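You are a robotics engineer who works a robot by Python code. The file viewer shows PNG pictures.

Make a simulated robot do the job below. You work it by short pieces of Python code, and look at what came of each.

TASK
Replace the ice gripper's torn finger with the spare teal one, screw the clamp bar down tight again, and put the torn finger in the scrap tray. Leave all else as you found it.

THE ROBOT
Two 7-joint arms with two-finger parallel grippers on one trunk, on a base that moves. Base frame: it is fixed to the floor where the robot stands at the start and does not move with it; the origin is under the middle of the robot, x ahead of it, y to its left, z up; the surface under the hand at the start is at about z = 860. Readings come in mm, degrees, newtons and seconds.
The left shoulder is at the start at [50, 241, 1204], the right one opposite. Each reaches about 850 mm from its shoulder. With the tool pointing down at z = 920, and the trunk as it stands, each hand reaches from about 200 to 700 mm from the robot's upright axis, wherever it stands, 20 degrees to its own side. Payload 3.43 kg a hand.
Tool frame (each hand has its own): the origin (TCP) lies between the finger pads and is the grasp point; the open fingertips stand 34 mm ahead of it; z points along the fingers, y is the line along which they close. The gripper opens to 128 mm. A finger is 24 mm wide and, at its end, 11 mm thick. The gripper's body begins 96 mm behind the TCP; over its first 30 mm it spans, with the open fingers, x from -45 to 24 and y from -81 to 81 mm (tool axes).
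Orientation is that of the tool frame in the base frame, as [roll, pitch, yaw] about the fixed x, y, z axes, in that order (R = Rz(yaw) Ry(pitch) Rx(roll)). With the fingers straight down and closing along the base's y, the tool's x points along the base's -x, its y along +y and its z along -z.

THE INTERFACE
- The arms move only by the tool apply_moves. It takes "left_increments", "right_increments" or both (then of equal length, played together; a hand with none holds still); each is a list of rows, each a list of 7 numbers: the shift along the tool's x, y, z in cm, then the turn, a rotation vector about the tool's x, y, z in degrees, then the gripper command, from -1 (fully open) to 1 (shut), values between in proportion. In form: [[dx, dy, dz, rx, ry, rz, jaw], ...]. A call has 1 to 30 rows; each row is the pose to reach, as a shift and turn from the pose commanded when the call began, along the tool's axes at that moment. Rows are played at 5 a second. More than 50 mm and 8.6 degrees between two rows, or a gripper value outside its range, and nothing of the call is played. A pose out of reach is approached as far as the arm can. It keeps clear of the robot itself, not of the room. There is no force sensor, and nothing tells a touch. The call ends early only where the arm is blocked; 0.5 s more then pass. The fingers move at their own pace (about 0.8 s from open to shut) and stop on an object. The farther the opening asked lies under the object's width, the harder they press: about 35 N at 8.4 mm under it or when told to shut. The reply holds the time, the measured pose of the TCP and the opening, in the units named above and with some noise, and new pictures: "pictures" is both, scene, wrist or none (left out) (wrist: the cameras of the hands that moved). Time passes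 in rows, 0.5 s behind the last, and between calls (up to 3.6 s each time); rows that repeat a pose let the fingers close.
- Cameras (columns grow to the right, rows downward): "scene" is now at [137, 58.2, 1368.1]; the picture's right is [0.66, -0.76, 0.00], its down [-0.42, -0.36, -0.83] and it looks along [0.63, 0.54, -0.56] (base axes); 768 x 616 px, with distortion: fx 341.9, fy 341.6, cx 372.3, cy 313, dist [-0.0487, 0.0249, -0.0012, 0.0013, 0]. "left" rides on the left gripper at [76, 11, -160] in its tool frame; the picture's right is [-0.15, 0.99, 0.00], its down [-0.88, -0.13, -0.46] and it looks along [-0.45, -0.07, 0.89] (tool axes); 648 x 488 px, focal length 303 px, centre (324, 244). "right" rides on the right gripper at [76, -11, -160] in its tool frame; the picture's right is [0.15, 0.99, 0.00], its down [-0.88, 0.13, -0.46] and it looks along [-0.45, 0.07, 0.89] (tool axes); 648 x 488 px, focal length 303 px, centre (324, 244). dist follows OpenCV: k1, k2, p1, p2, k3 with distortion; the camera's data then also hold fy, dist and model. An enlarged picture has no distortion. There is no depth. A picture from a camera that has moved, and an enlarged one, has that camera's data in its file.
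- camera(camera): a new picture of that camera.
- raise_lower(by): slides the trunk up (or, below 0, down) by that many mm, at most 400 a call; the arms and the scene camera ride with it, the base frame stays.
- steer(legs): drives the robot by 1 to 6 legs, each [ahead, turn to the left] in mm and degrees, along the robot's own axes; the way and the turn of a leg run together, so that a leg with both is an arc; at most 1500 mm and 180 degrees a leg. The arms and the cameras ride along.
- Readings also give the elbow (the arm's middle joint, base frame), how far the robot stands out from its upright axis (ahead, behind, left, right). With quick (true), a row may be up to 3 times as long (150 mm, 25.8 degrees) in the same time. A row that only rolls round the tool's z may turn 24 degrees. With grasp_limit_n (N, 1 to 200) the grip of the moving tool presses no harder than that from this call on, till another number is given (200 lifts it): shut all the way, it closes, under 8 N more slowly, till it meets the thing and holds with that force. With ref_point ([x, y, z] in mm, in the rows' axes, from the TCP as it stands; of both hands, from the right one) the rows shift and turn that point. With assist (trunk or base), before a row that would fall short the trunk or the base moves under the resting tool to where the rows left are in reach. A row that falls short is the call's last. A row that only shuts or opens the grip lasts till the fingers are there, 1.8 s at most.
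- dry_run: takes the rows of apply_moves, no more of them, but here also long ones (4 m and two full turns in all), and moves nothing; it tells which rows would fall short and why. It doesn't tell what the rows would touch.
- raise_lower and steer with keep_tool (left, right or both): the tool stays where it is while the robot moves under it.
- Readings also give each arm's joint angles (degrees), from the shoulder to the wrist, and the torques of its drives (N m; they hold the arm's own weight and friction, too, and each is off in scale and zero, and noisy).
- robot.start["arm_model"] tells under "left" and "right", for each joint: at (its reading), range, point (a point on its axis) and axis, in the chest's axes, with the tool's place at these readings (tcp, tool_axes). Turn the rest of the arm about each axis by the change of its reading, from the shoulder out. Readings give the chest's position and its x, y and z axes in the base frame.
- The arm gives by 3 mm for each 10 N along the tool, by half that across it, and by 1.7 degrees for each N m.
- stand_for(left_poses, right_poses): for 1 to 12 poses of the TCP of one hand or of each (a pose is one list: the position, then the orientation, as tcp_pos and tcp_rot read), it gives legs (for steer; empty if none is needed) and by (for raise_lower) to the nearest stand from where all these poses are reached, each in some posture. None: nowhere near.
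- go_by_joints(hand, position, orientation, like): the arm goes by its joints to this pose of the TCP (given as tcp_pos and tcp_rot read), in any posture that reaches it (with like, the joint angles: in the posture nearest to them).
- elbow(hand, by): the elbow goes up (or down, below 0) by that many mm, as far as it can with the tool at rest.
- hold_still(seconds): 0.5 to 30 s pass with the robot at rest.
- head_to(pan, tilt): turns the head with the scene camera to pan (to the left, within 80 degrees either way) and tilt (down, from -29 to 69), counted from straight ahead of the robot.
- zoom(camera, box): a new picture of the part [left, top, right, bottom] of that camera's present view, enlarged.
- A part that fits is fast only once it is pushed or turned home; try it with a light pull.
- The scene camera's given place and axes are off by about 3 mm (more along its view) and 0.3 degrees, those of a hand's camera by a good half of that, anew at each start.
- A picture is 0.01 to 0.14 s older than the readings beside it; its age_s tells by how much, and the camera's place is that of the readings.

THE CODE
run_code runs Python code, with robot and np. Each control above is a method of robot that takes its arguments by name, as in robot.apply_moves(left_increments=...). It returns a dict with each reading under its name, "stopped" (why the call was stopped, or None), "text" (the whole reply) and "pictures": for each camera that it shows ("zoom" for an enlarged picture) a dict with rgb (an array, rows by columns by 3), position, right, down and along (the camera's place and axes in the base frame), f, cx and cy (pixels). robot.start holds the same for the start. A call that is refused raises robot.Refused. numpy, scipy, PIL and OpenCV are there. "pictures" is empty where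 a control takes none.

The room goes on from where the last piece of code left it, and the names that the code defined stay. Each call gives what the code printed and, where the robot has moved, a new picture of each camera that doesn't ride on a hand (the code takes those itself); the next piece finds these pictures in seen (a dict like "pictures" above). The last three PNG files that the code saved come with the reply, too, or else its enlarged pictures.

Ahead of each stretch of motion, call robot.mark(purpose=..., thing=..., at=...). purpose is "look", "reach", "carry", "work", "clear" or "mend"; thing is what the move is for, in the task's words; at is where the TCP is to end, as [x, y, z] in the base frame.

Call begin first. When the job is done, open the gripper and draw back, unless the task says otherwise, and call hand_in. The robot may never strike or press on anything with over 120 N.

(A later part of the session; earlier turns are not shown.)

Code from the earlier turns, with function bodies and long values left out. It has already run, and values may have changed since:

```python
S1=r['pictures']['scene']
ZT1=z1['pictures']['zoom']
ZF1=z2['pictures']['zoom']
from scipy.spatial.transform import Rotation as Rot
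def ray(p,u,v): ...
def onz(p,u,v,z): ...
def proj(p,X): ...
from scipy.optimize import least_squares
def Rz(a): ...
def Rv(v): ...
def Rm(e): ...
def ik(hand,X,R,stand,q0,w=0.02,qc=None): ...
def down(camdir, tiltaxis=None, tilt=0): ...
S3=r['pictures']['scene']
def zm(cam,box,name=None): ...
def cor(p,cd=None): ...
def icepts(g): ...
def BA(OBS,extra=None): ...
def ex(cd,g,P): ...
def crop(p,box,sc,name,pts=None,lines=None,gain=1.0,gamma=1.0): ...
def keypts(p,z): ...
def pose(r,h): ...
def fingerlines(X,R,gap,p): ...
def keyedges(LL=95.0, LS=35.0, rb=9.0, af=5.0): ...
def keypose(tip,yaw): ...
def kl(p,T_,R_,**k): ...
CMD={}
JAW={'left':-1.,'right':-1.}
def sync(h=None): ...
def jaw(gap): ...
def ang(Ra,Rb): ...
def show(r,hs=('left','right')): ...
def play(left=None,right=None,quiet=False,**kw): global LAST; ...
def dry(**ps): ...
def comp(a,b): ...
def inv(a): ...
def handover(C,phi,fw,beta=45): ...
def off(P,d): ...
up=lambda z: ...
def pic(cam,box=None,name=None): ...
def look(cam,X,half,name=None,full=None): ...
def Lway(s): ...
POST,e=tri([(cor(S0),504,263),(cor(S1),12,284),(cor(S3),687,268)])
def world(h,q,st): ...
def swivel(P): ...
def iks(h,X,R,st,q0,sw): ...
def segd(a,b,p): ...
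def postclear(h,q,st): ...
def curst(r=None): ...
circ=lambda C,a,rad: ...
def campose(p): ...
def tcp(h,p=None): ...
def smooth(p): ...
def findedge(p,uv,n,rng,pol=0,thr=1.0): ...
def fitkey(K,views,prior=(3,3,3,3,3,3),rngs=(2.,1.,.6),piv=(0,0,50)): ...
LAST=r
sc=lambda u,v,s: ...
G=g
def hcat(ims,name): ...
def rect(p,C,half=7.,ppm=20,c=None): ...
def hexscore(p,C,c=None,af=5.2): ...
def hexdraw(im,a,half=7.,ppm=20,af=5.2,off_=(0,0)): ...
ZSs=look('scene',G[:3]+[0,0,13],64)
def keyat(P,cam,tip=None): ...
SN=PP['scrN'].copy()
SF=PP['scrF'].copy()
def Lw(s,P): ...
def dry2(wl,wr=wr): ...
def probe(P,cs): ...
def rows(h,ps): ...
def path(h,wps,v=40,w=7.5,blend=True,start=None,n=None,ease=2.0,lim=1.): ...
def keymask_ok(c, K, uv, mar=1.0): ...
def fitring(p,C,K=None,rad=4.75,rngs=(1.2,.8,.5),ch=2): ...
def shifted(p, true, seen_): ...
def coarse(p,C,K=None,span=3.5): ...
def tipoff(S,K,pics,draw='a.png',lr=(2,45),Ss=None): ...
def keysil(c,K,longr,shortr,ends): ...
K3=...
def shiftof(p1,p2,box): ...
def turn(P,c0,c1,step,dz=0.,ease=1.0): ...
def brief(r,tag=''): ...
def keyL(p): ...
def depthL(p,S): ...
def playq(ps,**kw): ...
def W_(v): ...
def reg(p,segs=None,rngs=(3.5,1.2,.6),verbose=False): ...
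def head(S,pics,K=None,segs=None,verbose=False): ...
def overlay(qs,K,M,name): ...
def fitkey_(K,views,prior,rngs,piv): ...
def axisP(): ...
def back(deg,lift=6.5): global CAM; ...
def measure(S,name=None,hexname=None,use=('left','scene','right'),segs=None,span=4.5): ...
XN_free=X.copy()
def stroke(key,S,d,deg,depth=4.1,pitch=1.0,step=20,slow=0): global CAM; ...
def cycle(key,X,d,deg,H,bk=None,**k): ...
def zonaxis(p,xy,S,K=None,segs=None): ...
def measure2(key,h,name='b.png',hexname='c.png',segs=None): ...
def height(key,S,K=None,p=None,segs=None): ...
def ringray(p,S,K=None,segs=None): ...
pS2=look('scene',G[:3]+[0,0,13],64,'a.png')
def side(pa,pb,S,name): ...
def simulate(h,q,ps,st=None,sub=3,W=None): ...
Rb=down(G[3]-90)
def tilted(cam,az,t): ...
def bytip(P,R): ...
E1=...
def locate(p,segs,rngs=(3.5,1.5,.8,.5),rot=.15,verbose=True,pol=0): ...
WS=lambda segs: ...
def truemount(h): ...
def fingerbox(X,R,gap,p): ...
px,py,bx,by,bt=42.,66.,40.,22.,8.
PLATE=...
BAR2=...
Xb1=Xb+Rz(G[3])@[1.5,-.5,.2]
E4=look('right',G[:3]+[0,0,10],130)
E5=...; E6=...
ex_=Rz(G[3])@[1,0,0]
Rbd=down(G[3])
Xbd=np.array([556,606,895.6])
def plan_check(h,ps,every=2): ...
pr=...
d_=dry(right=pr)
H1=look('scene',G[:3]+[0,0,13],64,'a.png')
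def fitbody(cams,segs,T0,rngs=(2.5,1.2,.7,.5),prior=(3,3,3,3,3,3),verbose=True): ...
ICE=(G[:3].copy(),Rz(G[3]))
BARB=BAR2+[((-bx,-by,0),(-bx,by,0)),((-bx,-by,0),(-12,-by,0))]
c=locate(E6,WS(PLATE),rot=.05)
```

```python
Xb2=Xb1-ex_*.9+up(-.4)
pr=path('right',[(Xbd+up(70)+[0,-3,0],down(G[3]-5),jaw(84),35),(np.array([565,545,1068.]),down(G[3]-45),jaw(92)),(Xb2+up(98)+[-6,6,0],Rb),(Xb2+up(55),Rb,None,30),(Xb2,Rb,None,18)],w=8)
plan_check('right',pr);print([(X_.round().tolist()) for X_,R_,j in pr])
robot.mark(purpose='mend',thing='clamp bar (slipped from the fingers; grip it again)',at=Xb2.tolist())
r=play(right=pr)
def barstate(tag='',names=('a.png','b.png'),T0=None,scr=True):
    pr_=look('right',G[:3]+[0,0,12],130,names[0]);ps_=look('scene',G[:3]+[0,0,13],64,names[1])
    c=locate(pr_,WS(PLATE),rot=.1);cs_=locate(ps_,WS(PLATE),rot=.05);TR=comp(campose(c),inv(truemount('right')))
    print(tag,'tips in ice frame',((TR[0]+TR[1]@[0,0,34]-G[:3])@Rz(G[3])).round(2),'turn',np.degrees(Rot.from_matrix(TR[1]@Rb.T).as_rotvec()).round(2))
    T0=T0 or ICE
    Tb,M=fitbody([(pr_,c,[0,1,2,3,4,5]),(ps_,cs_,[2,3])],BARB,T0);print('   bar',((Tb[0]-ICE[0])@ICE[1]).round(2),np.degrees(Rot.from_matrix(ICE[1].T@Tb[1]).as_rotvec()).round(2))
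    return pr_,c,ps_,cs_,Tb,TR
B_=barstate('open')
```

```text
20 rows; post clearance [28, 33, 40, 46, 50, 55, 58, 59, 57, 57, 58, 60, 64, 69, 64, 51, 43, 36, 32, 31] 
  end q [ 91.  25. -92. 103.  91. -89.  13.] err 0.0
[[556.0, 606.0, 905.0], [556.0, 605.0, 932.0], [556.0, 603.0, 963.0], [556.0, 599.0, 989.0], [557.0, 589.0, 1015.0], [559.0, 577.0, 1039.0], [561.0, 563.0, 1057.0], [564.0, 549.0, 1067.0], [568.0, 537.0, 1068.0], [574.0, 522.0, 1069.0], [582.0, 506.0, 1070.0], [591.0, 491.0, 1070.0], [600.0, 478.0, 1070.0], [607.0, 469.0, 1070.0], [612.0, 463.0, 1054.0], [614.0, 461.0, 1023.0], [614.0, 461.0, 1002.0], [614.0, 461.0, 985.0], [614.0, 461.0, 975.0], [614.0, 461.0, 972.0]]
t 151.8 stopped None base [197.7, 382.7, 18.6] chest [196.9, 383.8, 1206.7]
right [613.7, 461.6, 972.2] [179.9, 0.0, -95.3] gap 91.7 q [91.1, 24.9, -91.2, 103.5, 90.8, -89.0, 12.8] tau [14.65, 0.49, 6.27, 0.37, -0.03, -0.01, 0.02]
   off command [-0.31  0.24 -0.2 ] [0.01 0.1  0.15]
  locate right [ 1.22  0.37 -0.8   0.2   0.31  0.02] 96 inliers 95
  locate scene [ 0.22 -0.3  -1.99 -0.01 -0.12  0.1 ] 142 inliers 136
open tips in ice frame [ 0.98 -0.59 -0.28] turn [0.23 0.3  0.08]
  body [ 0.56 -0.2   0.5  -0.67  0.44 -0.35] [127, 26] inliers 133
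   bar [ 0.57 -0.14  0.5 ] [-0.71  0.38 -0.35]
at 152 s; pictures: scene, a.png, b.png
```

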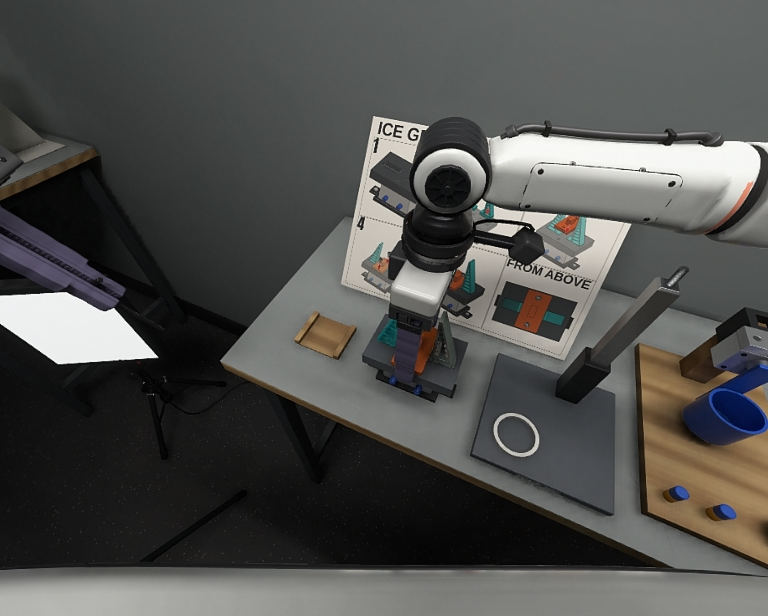

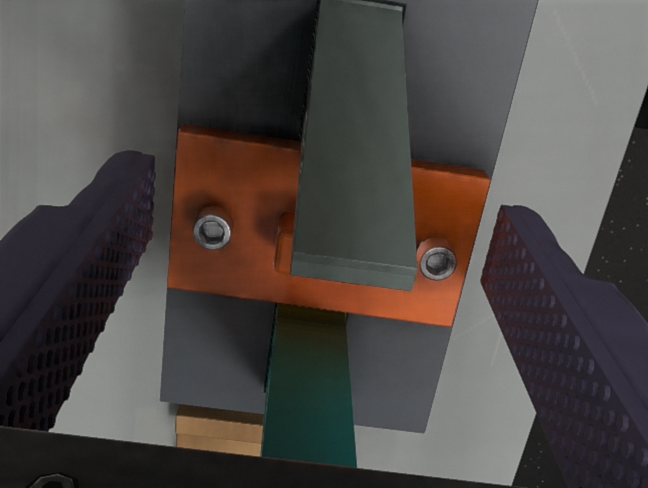

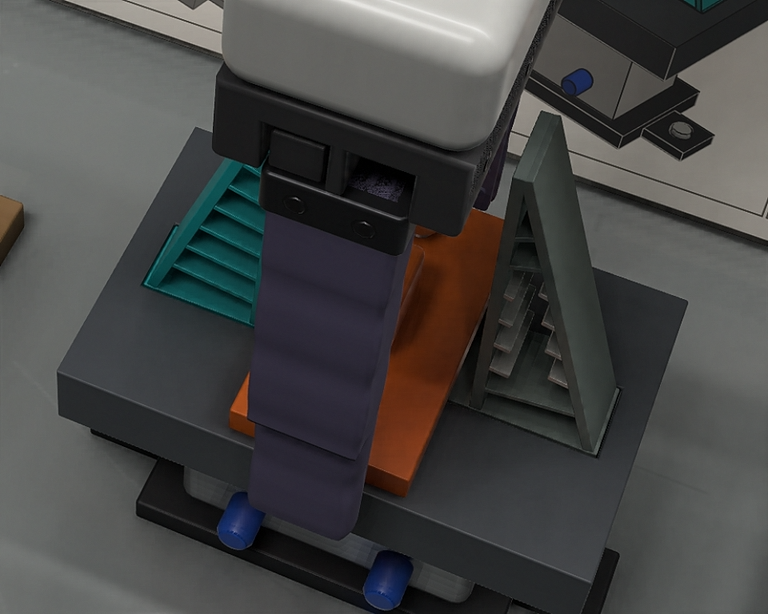

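```python
ey_=Rz(G[3])@[0,1,0];Xb3=Xb2-ex_*.8+ey_*.5+up(.7)
r=play(right=[(Xb3,Rb,jaw(86)),(Xb3,Rb,jaw(66)),(Xb3,Rb,jaw(66))])
B0=barstate('shut',(None,None))
if 76<r['right_finger_gap']<81:
    robot.mark(purpose='work',thing='clamp bar (lift straight off)',at=(Xb3+up(9)).tolist())
    r=play(right=[(Xb3+up(z),Rb,jaw(66)) for z in(2,4,6,8,9)])
    B1_=barstate('lifted',T0=(ICE[0]+up(9),ICE[1]))
    def screws(B,Tb):
        pr_,c=B[:2];out=[]
        for s_ in(-29,29):
            S=Tb[0]+Tb[1]@[s_,0,14];q=dict(pr_);Cs,rad,e,rm=fitring(q,coarse(q,S,span=4.5),None,rad=4.56,rngs=(.6,.45));u,v=proj(cor(q),Cs)[0]
            out.append((Tb[1].T@(onz(c,u,v,S[2])-Tb[0])).round(2))
        return out
    print('screws in the bar (as if seated)',screws(B0,B0[4]),screws(B1_,B1_[4]))
```

```text
t 152.8 stopped None base [197.7, 382.7, 18.6] chest [196.9, 383.7, 1206.7]
right [613.8, 460.1, 973.5] [-180.0, 0.1, -95.3] gap 79.7 q [91.2, 24.8, -91.1, 103.4, 90.9, -89.1, 12.9] tau [14.42, -0.43, 6.7, 0.11, -0.05, 0.03, 0.04]
   off command [ 0.54 -1.83  0.4 ] [ 0.1  -0.01  0.15]
  locate right [ 0.67 -0.07 -2.11  0.13  0.24  0.08] 98 inliers 97
  locate scene [ 0.36 -0.28 -1.88 -0.02 -0.09  0.1 ] 140 inliers 136
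shut tips in ice frame [0.5  0.29 0.79] turn [0.22 0.25 0.07]
  body [ 0.02  0.22 -0.51 -0.08  0.55 -0.13] [123, 26] inliers 126
   bar [ 0.    0.22 -0.51] [-0.13  0.54 -0.13]
t 154.9 stopped None base [197.7, 382.7, 18.6] chest [196.9, 383.8, 1206.6]
right [614.1, 463.0, 980.9] [-180.0, 0.1, -95.3] gap 79.7 q [91.9, 24.6, -90.3, 103.3, 91.8, -90.0, 13.0] tau [14.51, 0.28, 6.25, 0.34, -0.05, 0.09, 0.03]
   off command [ 0.84  1.07 -1.2 ] [ 0.1  -0.01  0.15]
  locate right [ 1.62  0.71 -1.87  0.23  0.53 -0.04] 96 inliers 84
  locate scene [ 0.33 -0.31 -1.97 -0.01 -0.11  0.1 ] 152 inliers 150
lifted tips in ice frame [0.32 0.95 9.25] turn [0.36 0.54 0.07]
  body [-0.08  0.71 -0.7  -0.14  1.1   0.06] [128, 26] inliers 147
   bar [-0.14  0.7   8.3 ] [-0.24  1.08  0.06]
screws in the bar (as if seated) [array([-30.12,   0.77,  13.99]), array([29.28,  1.13, 14.01])] [array([-29.6 ,  -1.21,  13.98]), array([27.88, -1.15, 13.97])]
at 155 s; pictures: scene, a.png, b.png
```

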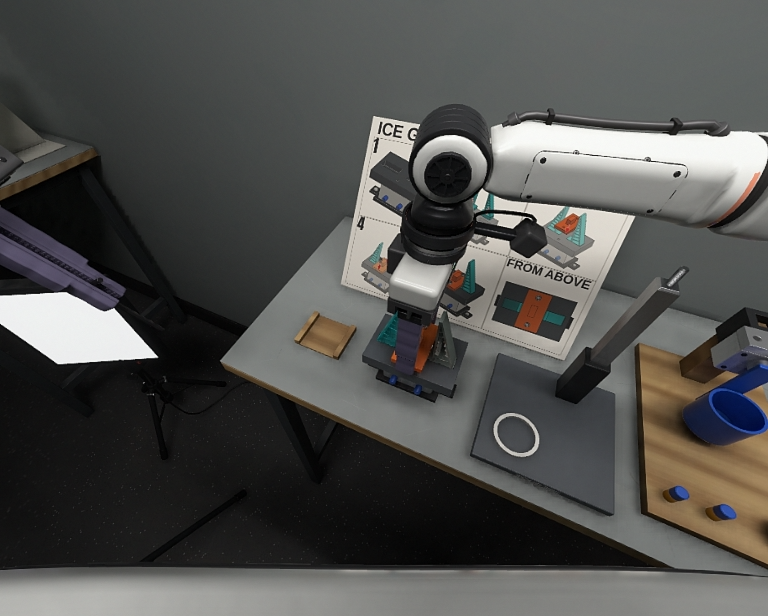

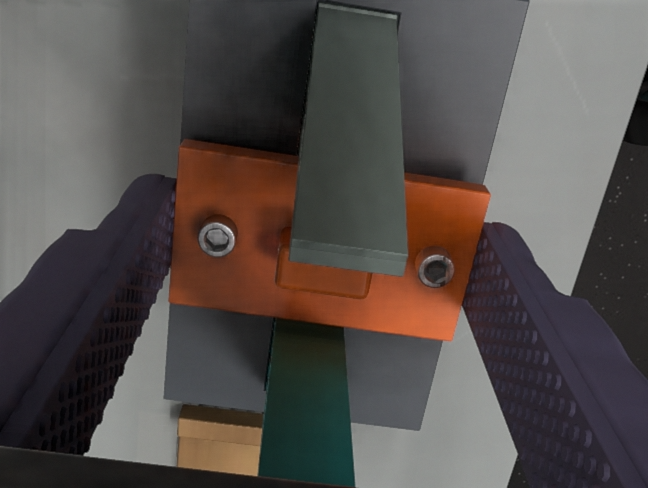

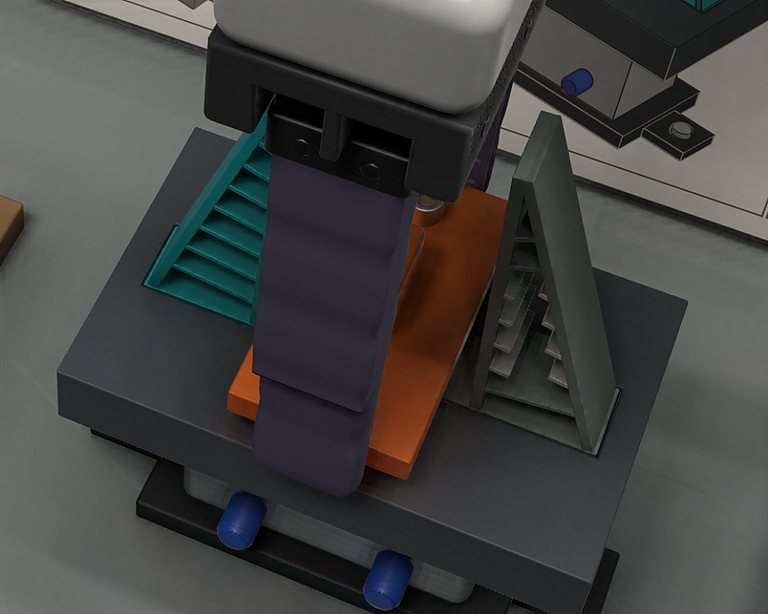

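```python
r=play(right=[(Xb3+up(z)-ey_*.4,Rb,jaw(66)) for z in(11,13,15,17,19)])
B2_=barstate('lifted',T0=(ICE[0]+up(18.3),ICE[1]));print(screws(B2_,B2_[4]))
```

```text
t 157.0 stopped None base [197.7, 382.7, 18.6] chest [196.9, 383.8, 1206.7]
right [611.9, 460.0, 993.0] [-180.0, 0.1, -95.3] gap 79.7 q [92.9, 24.9, -89.4, 103.6, 93.0, -91.1, 13.1] tau [14.93, -0.34, 6.39, -0.69, 0.06, -0.01, 0.02]
   off command [-1.32 -1.54  0.9 ] [ 0.1  -0.01  0.15]
  locate right [ 0.23  1.09 -0.53 -0.01 -0.01  0.11] 96 inliers 81
  locate scene [ 0.27 -0.31 -2.02 -0.01 -0.12  0.1 ] 144 inliers 140
lifted tips in ice frame [-0.82 -0.25 20.95] turn [0.14 0.05 0.09]
  body [-1.31 -0.26  1.53 -0.47  0.4  -0.07] [130, 7] inliers 132
   bar [-1.28 -0.38 19.83] [-0.51  0.36 -0.07]
[array([-29.57,  -1.29,  13.98]), array([27.93, -1.2 , 13.98])]
at 157 s; pictures: scene, a.png, b.png
```

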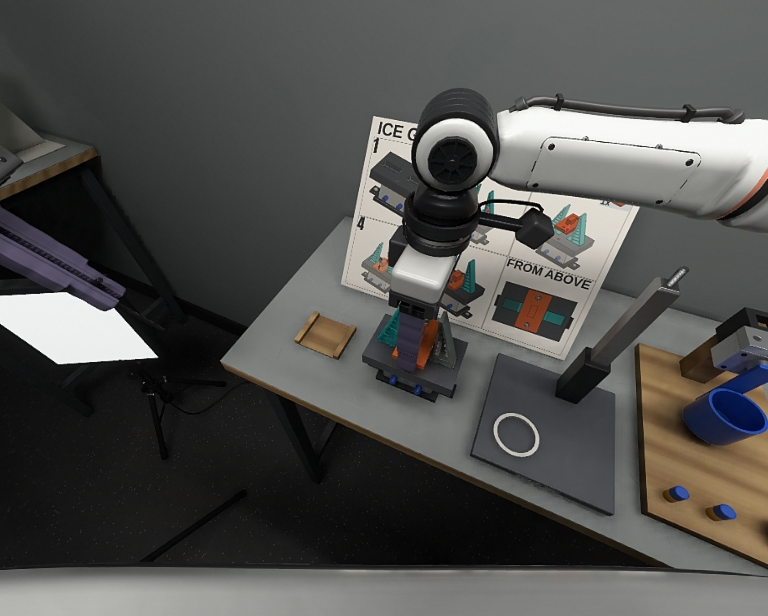

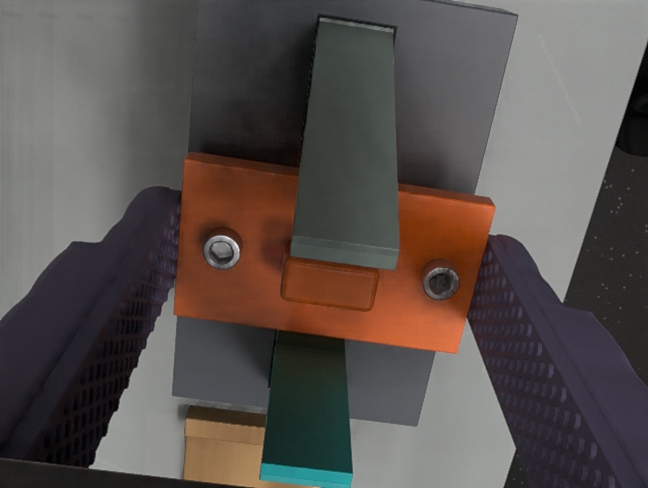

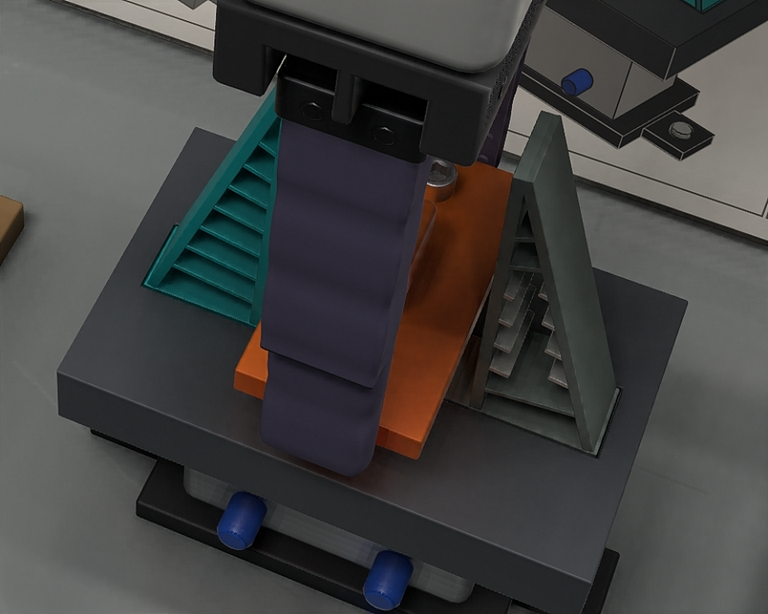

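```python
JAW['right']=1.
Xu=Xb3+ex_*.5+ey_*.1
r=play(right=[(Xu+up(z),Rb,1.) for z in(22,27,33,40,48,57,67,77,87,94,97)])
Q1=look('right',G[:3]+[0,0,90],130,'a.png');Q2=look('scene',G[:3]+[0,0,40],80,'b.png')
```

```text
t 159.6 stopped None base [197.7, 382.7, 18.6] chest [197.9, 384.6, 1208.7]
right [613.5, 463.4, 1070.2] [-180.0, 0.1, -95.3] gap 79.7 q [99.9, 23.6, -84.0, 100.2, 100.8, -98.1, 12.1] tau [15.28, -0.57, 6.39, -1.5, 0.03, -0.09, -0.05]
   off command [-0.27  1.41  0.1 ] [ 0.1  -0.01  0.15]
at 160 s; pictures: scene, a.png, b.png
```

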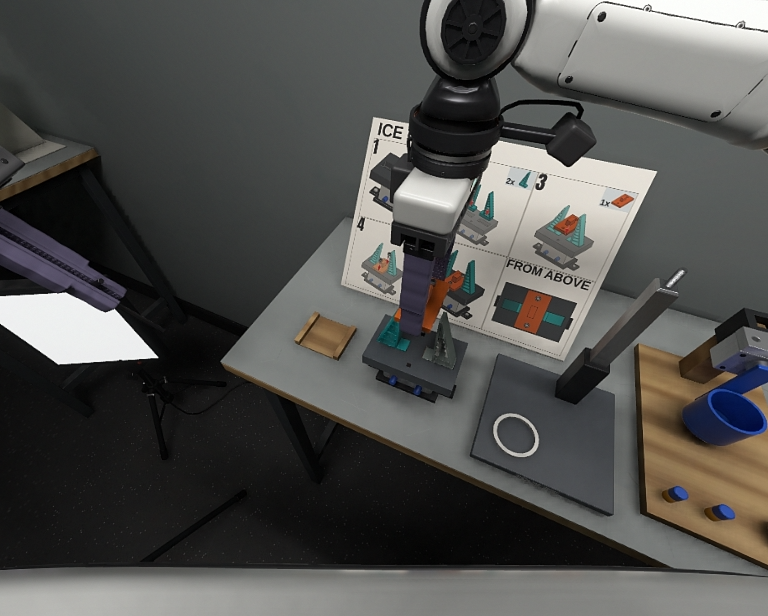

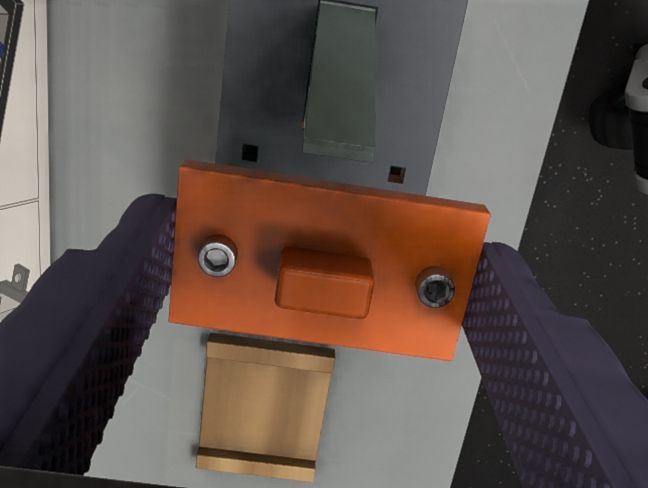

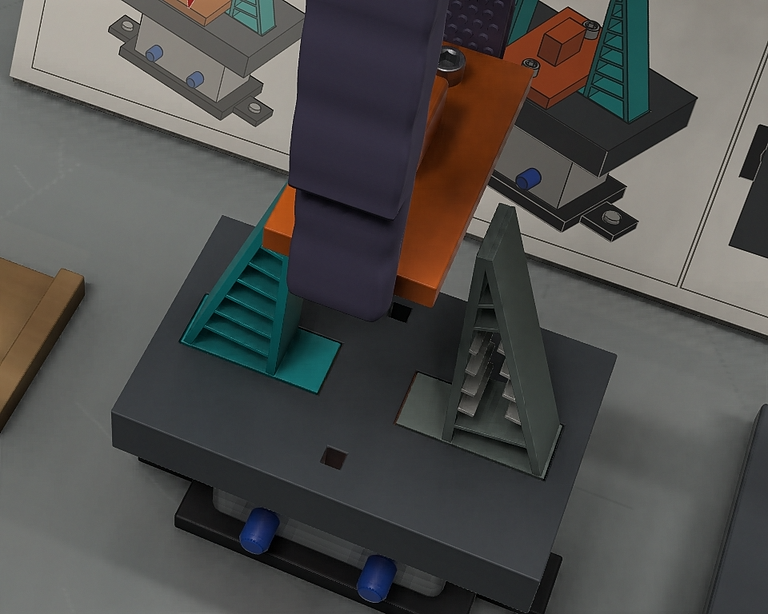

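```python
Xbd=np.array([556,606,895.9])
pr=path('right',[(np.array([590,490,1072.]),down(G[3]-76),1.),(np.array([562,545,1062.]),down(G[3]-45),1.),(np.array([556,598,1000.]),down(G[3]-10),1.),(Xbd+up(40),Rbd,1.,30),(Xbd+up(7),Rbd,1.,15),(Xbd,Rbd,1.,3.5)],w=7.5)
plan_check('right',pr);print([(X_.round().tolist()) for X_,R_,j in pr])
robot.mark(purpose='carry',thing='clamp bar with its two screws (set aside)',at=Xbd.tolist())
r=play(right=pr)
F1=look('right',Xbd-up(30),130,'a.png');F2=look('scene',Xbd-up(30),64,'b.png');ZP0=look('scene',G[:3]+[0,0,20],64,'c.png')
```

```text
20 rows; post clearance [67, 63, 60, 57, 55, 54, 53, 53, 53, 52, 51, 49, 43, 36, 31, 28, 27, 26, 26, 26] 
  end q [ 83.  -4. -96.  78.  84. -84. -73.] err 0.0
[[610.0, 466.0, 1071.0], [600.0, 476.0, 1072.0], [590.0, 490.0, 1072.0], [581.0, 504.0, 1071.0], [574.0, 516.0, 1069.0], [567.0, 529.0, 1067.0], [563.0, 541.0, 1063.0], [561.0, 553.0, 1059.0], [559.0, 566.0, 1050.0], [557.0, 578.0, 1037.0], [556.0, 588.0, 1022.0], [556.0, 596.0, 1005.0], [556.0, 602.0, 982.0], [556.0, 605.0, 950.0], [556.0, 606.0, 928.0], [556.0, 606.0, 911.0], [556.0, 606.0, 902.0], [556.0, 606.0, 898.0], [556.0, 606.0, 896.0], [556.0, 606.0, 896.0]]
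t 163.8 stopped None base [197.7, 382.7, 18.6] chest [196.8, 384.2, 1214.0]
right [557.4, 606.5, 895.7] [-179.7, 0.1, -5.5] gap 79.7 q [81.7, -3.7, -95.3, 78.2, 83.0, -83.5, -72.8] tau [14.43, -0.68, 5.94, 1.0, -0.03, 0.05, 0.04]
   off command [ 1.4  0.5 -0.2] [ 0.31  0.07 -0.05]
at 164 s; pictures: scene, a.png, b.png, c.png
```

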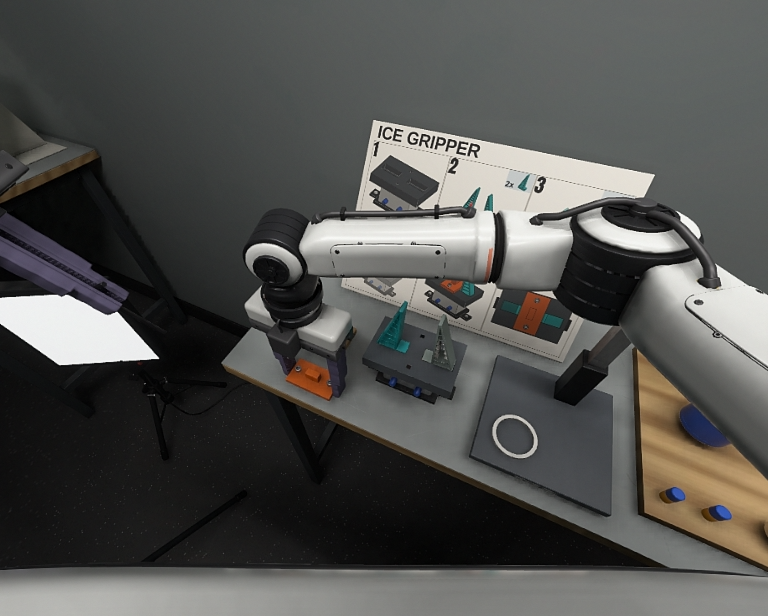

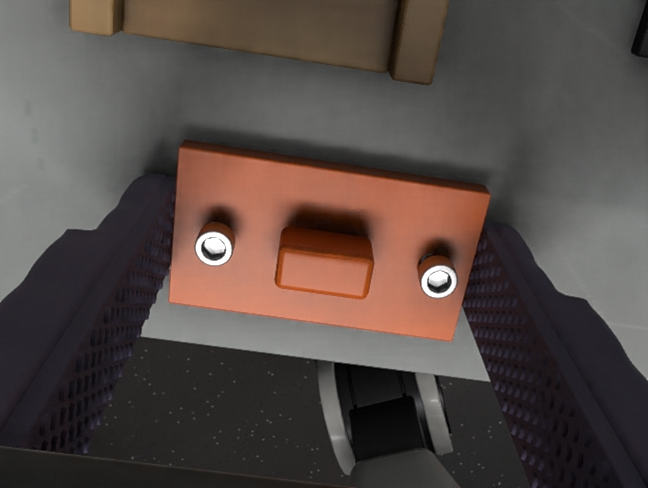

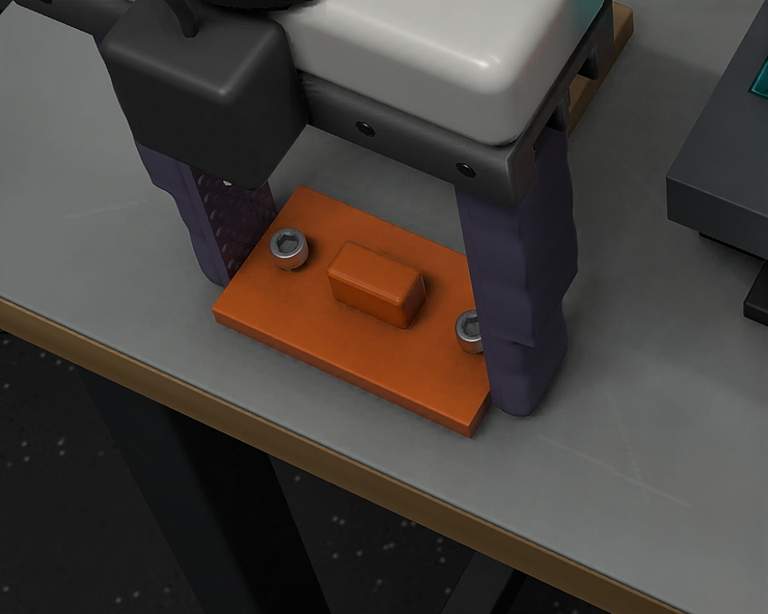

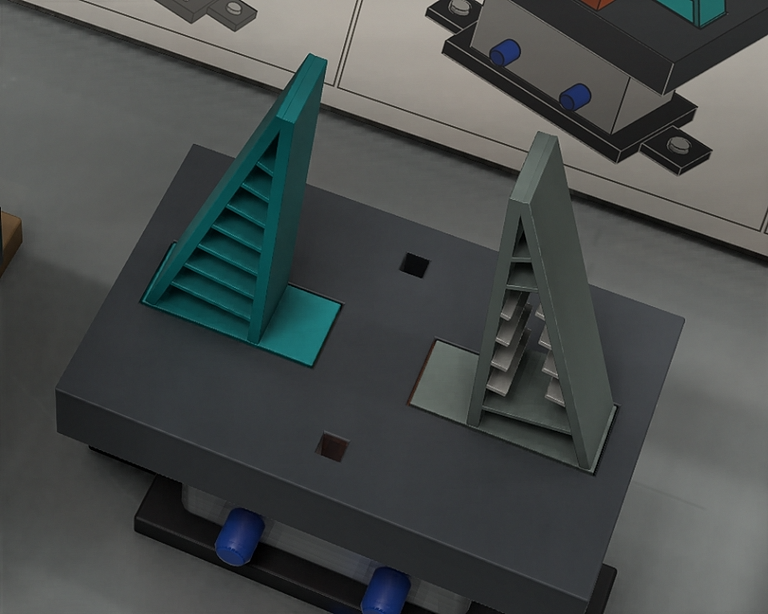

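```python
cP=locate(ZP0,WS(PLATE),rot=.05);L_=lambda X_:((np.asarray(X_)-ICE[0])@ICE[1]).round(2)
for nm,q in dict(pin_far=(434,339),pin_near=(406,404),pout_near=(596,475),pout_far=(619,405),face_near=(468,424),back_near=(590,470),Lin_near=(313,368),Lin_far=(345,303),Lout_near=(139,302),Lface=(261,346),holeN=(333,446),holeF=(415,265)).items():print(nm,L_(onz(cP,*q,G[2])))
zf=cor(ZF1);s1=cor(S1)
h1,h2=onz(zf,335,551,860),onz(zf,423,540,860);print('heel',h1,h2,np.linalg.norm(h1-h2),np.degrees(np.arctan2(*(h1-h2)[1::-1]))-90)
def fingermodel(fh=10.,H=86.3):
    # origin: middle of the heel's bottom edge; +x towards the toe
    return dict(heelLb=(0,10,0),heelRb=(0,-10,0),heelLt=(0,10,fh),heelRt=(0,-10,fh),toeLt=(44,10,fh),tipLo=(29.6,10,fh+H),tipRo=(29.6,-10,fh+H),tipLi=(33.8,10,fh+H),tipRi=(33.8,-10,fh+H))
ob=dict(heelLb=(335,551),heelRb=(423,540),heelLt=(331,515),heelRt=(421,503),toeLt=(303,395),tipLo=(292,113),tipRo=(383,103),tipLi=(289,104),tipRi=(380,94))
def f(x):
    m=fingermodel(x[4]);return np.r_[np.concatenate([proj(zf,Rz(x[3])@np.array(m[k])+x[:3])[0]-ob[k] for k in ob]),(x[2]-860)/.3]
so=least_squares(f,[720,-238,860,-14,10]);print('spare',so.x,so.fun.round(1));SP0=so.x
def card(c,bl,br,tl):
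    A_,B_=onz(c,*bl,860),onz(c,*br,860);e=(B_-A_)/np.linalg.norm(B_-A_);o,d=ray(c,*tl);t=((A_-o)@e)/(d@e);T_=o+t*d;return A_,B_,T_
C2=card(s1,(366,320),(523,291),(348,186));C1=card(cor(S3),(341,284),(563,357),(374,114));print('card2',*C2,'\ncard1',*C1)
zt=cor(ZT1);print('tray rim',[onz(zt,*q,885).round() for q in[(224,364),(524,316),(588,470),(256,536)]],'tray foot',[onz(zt,*q,860).round() for q in[(262,578),(582,522)]],'glass',onz(zt,155,240,860))
```

```text
locate scene [ 0.1  -0.58 -2.36  0.01 -0.15  0.13] 151 inliers 148
pin_far [  9.97 -11.87   0.  ]
pin_near [-10.46 -11.9    0.  ]
pout_near [-10.1  -58.41   0.  ]
pout_far [ 10.67 -58.03   0.  ]
face_near [ -9.51 -27.06   0.  ]
back_near [ -9.4  -56.77   0.  ]
Lin_near [-10.31  11.88   0.  ]
Lin_far [10.81 11.6  -0.  ]
Lout_near [-10.39  57.91   0.  ]
Lface [-9.72 25.65  0.  ]
holeN [-28.58  -0.24   0.  ]
holeF [29.09 -0.24  0.  ]
heel [ 713.32 -223.3   860.  ] [ 708.77 -242.57  860.  ] 19.793082302914087 -13.29241130047481
spare [ 711.23 -232.86  859.92  -12.29   10.53] [-0.9  0.5 -0.3 -0.6  0.7 -0.1  0.1 -0.1  0.4  1.1 -1.2  0.9  1.1  0.2 -0.9 -0.7  1.  -1.3 -0.3]
card2 [ 704.07 -277.28  860.  ] [ 643.56 -697.34  860.  ] [ 839.28 -296.76 1123.45] 
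card1 [762.87 646.1  860.  ] [728.1  228.26 860.  ] [ 919.07  633.1  1121.28]
tray rim [array([ 683., -153.,  885.]), array([ 658., -289.,  885.]), array([ 557., -270.,  885.]), array([ 579., -134.,  885.])] tray foot [array([ 579., -134.,  860.]), array([ 552., -266.,  860.])] glass [ 818.54 -155.56  860.  ]
at 164 s; pictures: none, as the robot has not moved
```

```python
TILT=8.;FH=10.3
def fgrip(F,yaw,u=22.,h=62.): return np.asarray(F,float)+Rz(yaw)@[u,0,h],down(yaw+180,tilt=-TILT)
POCK=W_([0,-58.05,-FH]);YP=G[3]+90
GT=fgrip(POCK,YP);print(GT[0],GT[1][:,2])
SETP=np.array([610,-88,860.]);GS=fgrip(SETP,-10);GSP=fgrip(SP0[:3],SP0[3])
Rg=lambda yaw,t=TILT:down(yaw+180,tilt=-t)
def leg_to_torn(start):
    return path('right',[(Xbd+up(70)+[0,-3,0],down(G[3]-6),jaw(90),35),(np.array([565,540,1070.]),down(G[3]-45,tilt=-2),jaw(60)),(GT[0]+up(88)+[-6,8,0],Rg(YP+4),jaw(38)),(GT[0]+up(45),GT[1],jaw(32),30),(GT[0],GT[1],None,18)],w=8,start=start)
def leg_out(start):
    return path('right',[(GT[0]+up(22),GT[1],1.,8),(GT[0]+up(70)+[-8,-25,0],Rg(YP-3),1.,25),(np.array([575,300,1088.]),Rg(YP-22,14),1.),(np.array([570,160,1088.]),Rg(YP-52,18),1.),(np.array([605,0,1055.]),Rg(5,14),1.),(GS[0]+up(60)+[-2,4,0],GS[1],1.),(GS[0]+up(8),GS[1],1.,20),(GS[0],GS[1],1.,5)],v=45,w=8,start=start)
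def leg_spare(start):
    return path('right',[(GS[0]+up(45),GS[1],None,25),(GS[0]+up(82)+[6,-25,0],GS[1]),(GSP[0]+up(80)+[-22,22,0],GSP[1]),(GSP[0]+up(45)+[-6,1,0],GSP[1],None,25),(GSP[0],GSP[1],None,18)],start=start)
def leg_back(start):
    return path('right',[(GSP[0]+up(40)+[-3,1,0],GSP[1],1.,18),(GSP[0]+up(100)+[-40,45,0],GSP[1],1.),(np.array([610,-20,1065.]),Rg(5,14),1.),(np.array([570,160,1088.]),Rg(YP-52,18),1.),(np.array([575,300,1088.]),Rg(YP-22,14),1.),(GT[0]+up(60)+[-6,-20,0],Rg(YP-2),1.),(GT[0]+up(FH+5),GT[1],1.,18)],v=45,w=8,start=start)
q=LAST['right_joint angles'];stt=CMD['right'];st=curst();st=(*st[:3],1206.)
for nm,lg in(('to torn',leg_to_torn),('out',leg_out),('spare',leg_spare),('back',leg_back)):
    ps=lg(stt);qs_=simulate('right',q,ps,st);print(nm,len(ps))
    for (X_,R_,j),q_ in list(zip(ps,qs_))[1::3]+[(ps[-1],qs_[-1])]:
        w_=world('right',q_,st);print('   ',X_.round(),q_.round(),'elbow',w_[2][3].round(),'post',round(postclear('right',q_,st)),'err',round(np.linalg.norm(w_[0]-X_),1))
    q=qs_[-1];stt=ps[-1][:2]
```

```text
[610.04 426.03 988.3 ] [ 0.01  0.14 -0.99]
to torn 19
    [556. 605. 932.] [ 86.  -3. -92.  80.  86. -88. -69.] elbow [ 601.  308. 1182.] post 30 err 0.0
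    [ 557.  589. 1016.] [ 93.  -0. -85.  84.  93. -95. -51.] elbow [ 609.  292. 1223.] post 43 err 0.0
    [ 564.  545. 1069.] [ 97.   8. -81.  92.  99. -99. -28.] elbow [ 621.  248. 1249.] post 46 err 0.0
    [ 583.  483. 1075.] [ 97.  22. -79. 104. 100. -97.  -7.] elbow [ 630.  172. 1246.] post 52 err 0.0
    [ 605.  432. 1075.] [ 97.  34. -78. 112. 100. -94.  10.] elbow [ 624.  107. 1241.] post 87 err 0.0
    [ 610.  426. 1002.] [ 89.  37. -84. 115.  90. -88.  12.] elbow [ 623.   95. 1205.] post 44 err 0.0
    [610. 426. 988.] [ 88.  37. -85. 115.  89. -87.  12.] elbow [ 623.   94. 1199.] post 36 err 0.0
out 26
    [610. 426. 992.] [ 88.  37. -84. 115.  89. -87.  12.] elbow [ 623.   94. 1201.] post 38 err 0.0
    [ 608.  421. 1028.] [ 92.  38. -82. 115.  94. -90.  14.] elbow [ 622.   91. 1218.] post 62 err 0.0
    [ 585.  350. 1080.] [ 98.  53. -75. 129. 102. -93.  26.] elbow [ 589.   15. 1238.] post 74 err 0.0
    [ 572.  240. 1088.] [ 99.  80. -70. 142. 106. -93.  34.] elbow [ 486.  -91. 1224.] post 55 err 0.0
    [ 571.  137. 1087.] [ 47. 125. -30. 144. 115. -68.  21.] elbow [ 299. -110. 1334.] post 100 err 1.3
    [ 600.   17. 1061.] [ 49. 132. -50. 132. 110. -64.  18.] elbow [ 267. -100. 1346.] post 165 err 0.0
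    [629. -85. 990.] [ 42. 124. -62. 113. 105. -60.  20.] elbow [ 314. -112. 1331.] post 237 err 0.0
    [632. -92. 932.] [ 39. 119. -69. 110. 100. -52.  23.] elbow [ 340. -119. 1314.] post 242 err 0.0
    [632. -92. 922.] [ 39. 118. -70. 110.  99. -51.  24.] elbow [ 344. -120. 1310.] post 242 err 0.0
    [632. -92. 922.] [ 39. 118. -70. 110.  99. -51.  24.] elbow [ 344. -120. 1310.] post 242 err 0.0
spare 13
    [632. -92. 943.] [ 40. 120. -67. 111. 101. -54.  23.] elbow [ 335. -118. 1317.] post 242 err 0.0
    [ 652. -142. 1004.] [ 42. 120. -61.  98. 109. -65.  11.] elbow [ 330. -118. 1318.] post 279 err 0.0
    [ 717. -225.  996.] [ 37. 103. -49.  66. 104. -76.  -2.] elbow [ 401. -124. 1257.] post 279 err 0.0
    [ 732. -237.  938.] [ 35.  95. -51.  58. 103. -71.  -6.] elbow [ 425. -120. 1225.] post 276 err 0.0
    [ 733. -238.  922.] [ 35.  94. -53.  57. 104. -69.  -6.] elbow [ 428. -119. 1219.] post 275 err 0.0
back 26
    [ 732. -237.  934.] [ 35.  95. -52.  58. 103. -71.  -6.] elbow [ 426. -120. 1223.] post 275 err 0.0
    [ 703. -207. 1010.] [ 38. 108. -51.  74. 107. -75.   1.] elbow [ 382. -124. 1277.] post 279 err 0.0
    [ 646. -110. 1049.] [ 46. 125. -56. 105. 111. -68.   8.] elbow [ 304. -113. 1329.] post 268 err 0.0
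    [ 602.    6. 1069.] [ 51. 133. -51. 129. 111. -66.  14.] elbow [ 262. -101. 1342.] post 178 err 0.0
    [ 572.  126. 1087.] [ 49. 126. -33. 143. 115. -68.  20.] elbow [ 290. -110. 1332.] post 106 err 0.0
    [ 571.  231. 1088.] [  6. 110.  17. 143. 113. -73.  27.] elbow [ 423.  -99. 1319.] post 57 err 0.0
    [ 582.  338. 1081.] [-25. 137.  40. 131. 124. -56.  11.] elbow [ 494.   18. 1414.] post 68 err 0.0
    [ 607.  416. 1033.] [-54. 146.  61. 116. 113. -64.   7.] elbow [ 585.   97. 1354.] post 111 err 0.0
    [ 610.  426. 1004.] [-62. 147.  64. 115. 106. -64.   9.] elbow [ 602.  105. 1324.] post 107 err 0.0
    [ 610.  426. 1004.] [-62. 147.  64. 115. 106. -64.   9.] elbow [ 602.  105. 1324.] post 107 err 0.0
at 164 s; pictures: none, as the robot has not moved
```

```python
SETP=np.array([672,-100,860.]);GS=fgrip(SETP,-10)
VIA=[(np.array([680,350,1085.]),Rg(YP-20,16),1.),(np.array([745,215,1088.]),Rg(YP-48,20),1.),(np.array([750,50,1075.]),Rg(YP-74,18),1.)]
def leg_out(start):
    return path('right',[(GT[0]+up(22),GT[1],1.,8),(GT[0]+up(72)+[8,-10,0],Rg(YP-2),1.,25)]+VIA+[(GS[0]+up(85)+[14,20,0],Rg(-6,10),1.),(GS[0]+up(8),GS[1],1.,22),(GS[0],GS[1],1.,5)],v=45,w=8,start=start)
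def leg_back(start):
    return path('right',[(GSP[0]+up(40)+[-3,1,0],GSP[1],1.,18),(GSP[0]+up(115)+[-8,70,0],Rg(-8,11),1.)]+VIA[::-1]+[(GT[0]+up(62)+[8,-10,0],Rg(YP-2),1.),(GT[0]+up(FH+5),GT[1],1.,18)],v=45,w=8,start=start)
def handpts(X_,R_,gap=30,load=True):
    P=[(x,y,z) for x in(-45,0,24) for y in(-85,-40,0,40,85) for z in(-96,-160)]+[(x,y,z) for x in(60,122) for y in(-38,16) for z in(-140,-200)]+[(x,s_*(gap/2+16),z) for x in(-12,12) for s_ in(1,-1) for z in(34,0,-40,-90)]
    if load:P+=[(x,y,66) for x in(-34,16) for y in(-10,10)]
    return np.array(P,float)@R_.T+X_
def cardd(C,P):
    A_,B_,T_=C;e=(B_-A_);Lw_=np.linalg.norm(e);e=e/Lw_;f=T_-A_;Lh=np.linalg.norm(f);f=f/Lh;d=P-A_;a=np.clip(d@e,0,Lw_);b=np.clip(d@f,0,Lh);return np.linalg.norm(d-np.outer(a,e)-np.outer(b,f),axis=1).min()
def postd(P):
    z=np.clip(P[:,2],870,POST[2]);return (np.linalg.norm(P-np.c_[np.full(len(P),POST[0]),np.full(len(P),POST[1]),z],axis=1)-np.where(z>1107,5,16)).min()
q=LAST['right_joint angles'];stt=CMD['right']
for nm,lg in(('to torn',leg_to_torn),('out',leg_out),('spare',leg_spare),('back',leg_back)):
    ps=lg(stt);qs_=simulate('right',q,ps,st);print(nm,len(ps),'min hand-post',round(min(postd(handpts(*p[:2])) for p in ps)),'cards',round(min(cardd(C1,handpts(*p[:2])) for p in ps)),round(min(cardd(C2,handpts(*p[:2])) for p in ps)),'arm-post',round(min(postclear('right',q_,st) for q_ in qs_)))
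    for (X_,R_,j),q_ in list(zip(ps,qs_))[1::4]+[(ps[-1],qs_[-1])]:
        w_=world('right',q_,st);print('   ',X_.round(),q_.round(),'elbow',w_[2][3].round(),'post',round(postclear('right',q_,st)),'err',round(np.linalg.norm(w_[0]-X_),1))
    q=qs_[-1];stt=ps[-1][:2]
```

```text
to torn 19 min hand-post 53 cards 136 598 arm-post 26
    [556. 605. 932.] [ 86.  -3. -92.  80.  86. -88. -69.] elbow [ 601.  308. 1182.] post 30 err 0.0
    [ 559.  576. 1040.] [ 95.   2. -83.  86.  95. -97. -43.] elbow [ 613.  279. 1235.] post 45 err 0.0
    [ 574.  506. 1073.] [ 97.  17. -79. 100. 100. -97. -13.] elbow [ 629.  201. 1248.] post 45 err 0.0
    [ 605.  432. 1075.] [ 97.  34. -78. 112. 100. -94.  10.] elbow [ 624.  107. 1241.] post 87 err 0.0
    [610. 426. 991.] [ 88.  37. -85. 115.  89. -87.  12.] elbow [ 623.   94. 1200.] post 37 err 0.0
    [610. 426. 988.] [ 88.  37. -85. 115.  89. -87.  12.] elbow [ 623.   94. 1199.] post 36 err 0.0
out 27 min hand-post 39 cards 32 117 arm-post 20
    [610. 426. 992.] [ 88.  37. -85. 115.  89. -87.  12.] elbow [ 623.   94. 1201.] post 38 err 0.0
    [ 617.  417. 1057.] [ 95.  38. -80. 113.  97. -93.  12.] elbow [ 621.   90. 1232.] post 80 err 0.0
    [ 705.  313. 1087.] [ 95.  60. -76. 113.  95. -90.  18.] elbow [ 569.  -16. 1226.] post 28 err 0.0
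    [ 748.  159. 1086.] [ 95.  80. -76. 112.  90. -90.  23.] elbow [ 488.  -91. 1217.] post 58 err 0.0
    [ 738.  -11. 1056.] [ 92.  97. -78. 103.  88. -90.  21.] elbow [ 408. -126. 1209.] post 182 err 0.0
    [699. -97. 970.] [ 87. 105. -88.  98.  87. -80.  20.] elbow [ 365. -135. 1210.] post 247 err 0.0
    [ 694. -104.  922.] [ 84. 104. -95.  96.  87. -72.  22.] elbow [ 368. -135. 1210.] post 252 err 0.0
    [ 694. -104.  922.] [ 84. 104. -95.  96.  87. -72.  22.] elbow [ 368. -135. 1210.] post 252 err 0.0
spare 12 min hand-post 224 cards 259 11 arm-post 252
    [ 694. -104.  944.] [ 85. 105. -92.  97.  88. -76.  22.] elbow [ 365. -135. 1210.] post 252 err 0.0
    [ 708. -204. 1003.] [ 88. 101. -83.  74.  88. -87.   3.] elbow [ 384. -132. 1209.] post 279 err 0.0
    [ 732. -237.  938.] [ 84.  94. -92.  58.  96. -75.  -5.] elbow [ 421. -122. 1205.] post 275 err 0.0
    [ 733. -238.  922.] [ 82.  93. -94.  57.  98. -72.  -6.] elbow [ 425. -121. 1204.] post 274 err 0.0
back 26 min hand-post 38 cards 32 12 arm-post 20
    [ 732. -237.  935.] [ 84.  94. -93.  58.  96. -75.  -5.] elbow [ 421. -122. 1205.] post 275 err 0.0
    [ 725. -166. 1038.] [ 91. 101. -79.  80.  87. -91.   6.] elbow [ 387. -132. 1209.] post 279 err 0.0
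    [ 746.   -8. 1069.] [ 93.  95. -77. 102.  88. -91.  20.] elbow [ 414. -125. 1210.] post 185 err 0.0
    [ 748.  158. 1086.] [ 94.  80. -75. 112.  90. -90.  24.] elbow [ 487.  -91. 1217.] post 59 err 0.0
    [ 708.  308. 1087.] [ 95.  60. -76. 113.  94. -90.  18.] elbow [ 567.  -19. 1226.] post 27 err 0.0
    [ 618.  416. 1051.] [ 94.  38. -80. 114.  96. -92.  13.] elbow [ 620.   88. 1228.] post 76 err 0.0
    [ 610.  426. 1004.] [ 89.  37. -83. 115.  91. -88.  12.] elbow [ 623.   95. 1206.] post 45 err 0.0
    [ 610.  426. 1004.] [ 89.  37. -83. 115.  91. -88.  12.] elbow [ 623.   95. 1206.] post 45 err 0.0
at 164 s; pictures: none, as the robot has not moved
```

```python
VIA=[(X_+up(14),R_,j) for X_,R_,j in VIA]
robot.mark(purpose='clear',thing='clamp bar',at=(Xbd+up(70)).tolist())
r=play(right=[(Xbd,Rbd,jaw(92))],quiet=True);print(r['right_finger_gap'])
F3=look('right',Xbd-up(30),130)
robot.mark(purpose='reach',thing='torn finger',at=GT[0].tolist())
pr=leg_to_torn(None);plan_check('right',pr)
r=play(right=pr)
T1=look('right',W_([0,-36,30]),120,'a.png');T2=look('scene',G[:3]+[0,-20,25],64,'b.png');F4=look('scene',Xbd-up(30),64,'c.png')
c=locate(T1,WS(PLATE),rot=.1);TR=comp(campose(c),inv(truemount('right')));print('tcp in ice frame',L_(TR[0]),'wanted',L_(GT[0]))
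```

```text
91.9
19 rows; post clearance [28, 32, 38, 43, 45, 48, 49, 50, 47, 48, 55, 68, 81, 90, 72, 58, 46, 39, 38] 
  end q [ 87.  37. -85. 115.  88. -86.  12.] err 0.0
t 169.3 stopped None base [197.7, 382.7, 18.6] chest [197.8, 385.6, 1213.5]
right [612.1, 427.3, 989.4] [179.9, 8.0, -95.6] gap 31.5 q [87.8, 37.1, -86.0, 115.0, 87.8, -85.4, 12.4] tau [13.37, -0.6, 6.17, 0.37, -0.01, 0.12, -0.02]
   off command [2.06 1.27 1.1 ] [ 0.01  0.1  -0.14]
  locate right [ 0.28  0.7  -0.5  -0.02  0.02 -0.02] 111 inliers 99
tcp in ice frame [  1.4  -33.84  50.35] wanted [ -0.   -36.05  51.7 ]
at 169 s; pictures: scene, a.png, b.png, c.png
```

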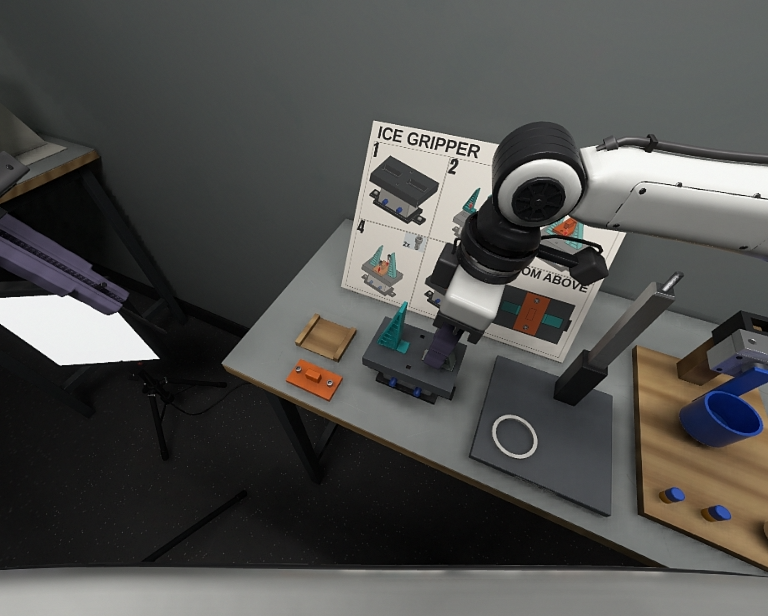

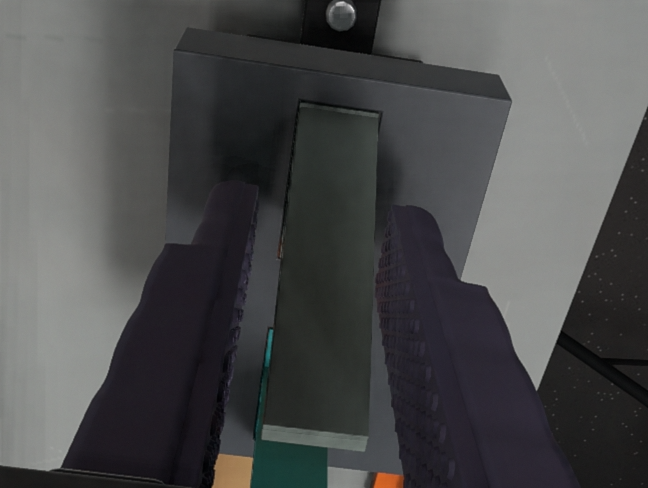

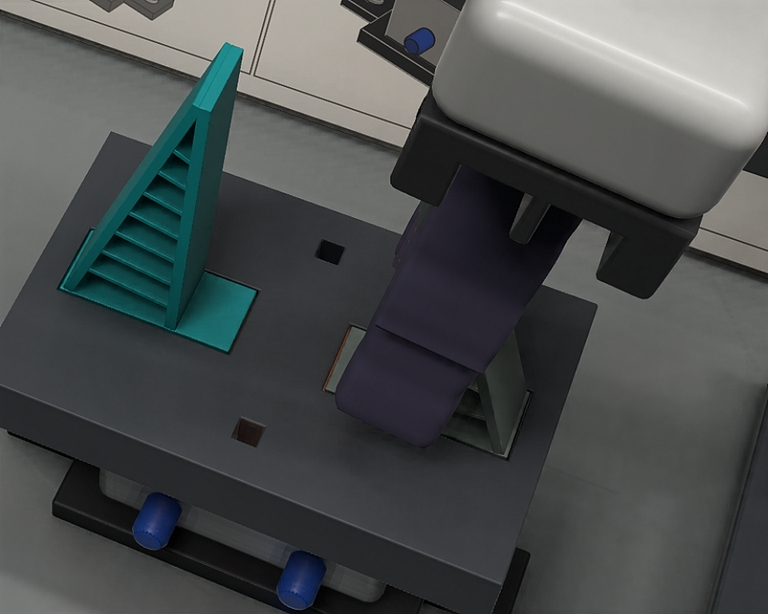

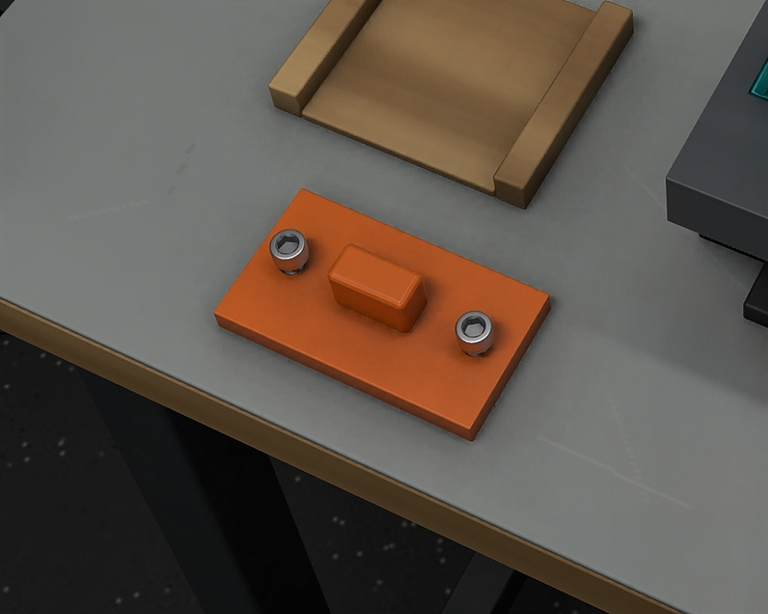

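```python
GTc=(GT[0]-ex_*1.5-ey_*2.4+up(.5),GT[1])
r=play(right=[(*GTc,jaw(26)),(*GTc,1.),(*GTc,1.)])
T3=look('right',W_([0,-36,30]),120,'a.png');c3=locate(T3,WS(PLATE),rot=.1);TR3=comp(campose(c3),inv(truemount('right')));print('tcp in ice frame',L_(TR3[0]))
if 17<r['right_finger_gap']<21:
    robot.mark(purpose='work',thing='torn finger (pull out of its pocket)',at=(GTc[0]+up(18)).tolist())
    r=play(right=[(GTc[0]+up(z),GTc[1],1.) for z in(1.5,4,7,10,13.5,17,19)])
    T4=look('right',W_([0,-36,45]),120,'b.png');T5=look('scene',G[:3]+[0,-20,25],64,'c.png')
```

```text
t 170.2 stopped None base [197.7, 382.7, 18.6] chest [197.8, 385.5, 1213.5]
right [609.9, 424.5, 988.6] [-179.9, 7.9, -95.8] gap 19.2 q [87.8, 37.7, -85.8, 115.8, 87.9, -85.5, 12.7] tau [13.1, -0.59, 5.73, 0.28, 0.13, 0.13, -0.02]
   off command [ 1.58  0.72 -0.2 ] [-0.11 -0.09 -0.37]
  locate right [-0.55  1.49 -0.33 -0.05  0.04  0.02] 109 inliers 94
tcp in ice frame [ -0.19 -36.96  51.51]
t 171.9 stopped None base [197.7, 382.7, 18.6] chest [197.8, 385.5, 1213.5]
right [608.2, 424.5, 1007.6] [179.9, 8.0, -95.7] gap 18.7 q [89.5, 37.4, -84.2, 115.6, 90.3, -87.3, 12.8] tau [13.33, -0.58, 6.41, -0.29, 0.06, 0.08, 0.01]
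   off command [-0.12  0.72 -0.2 ] [ 0.01  0.1  -0.24]
at 172 s; pictures: scene, a.png, b.png, c.png
```

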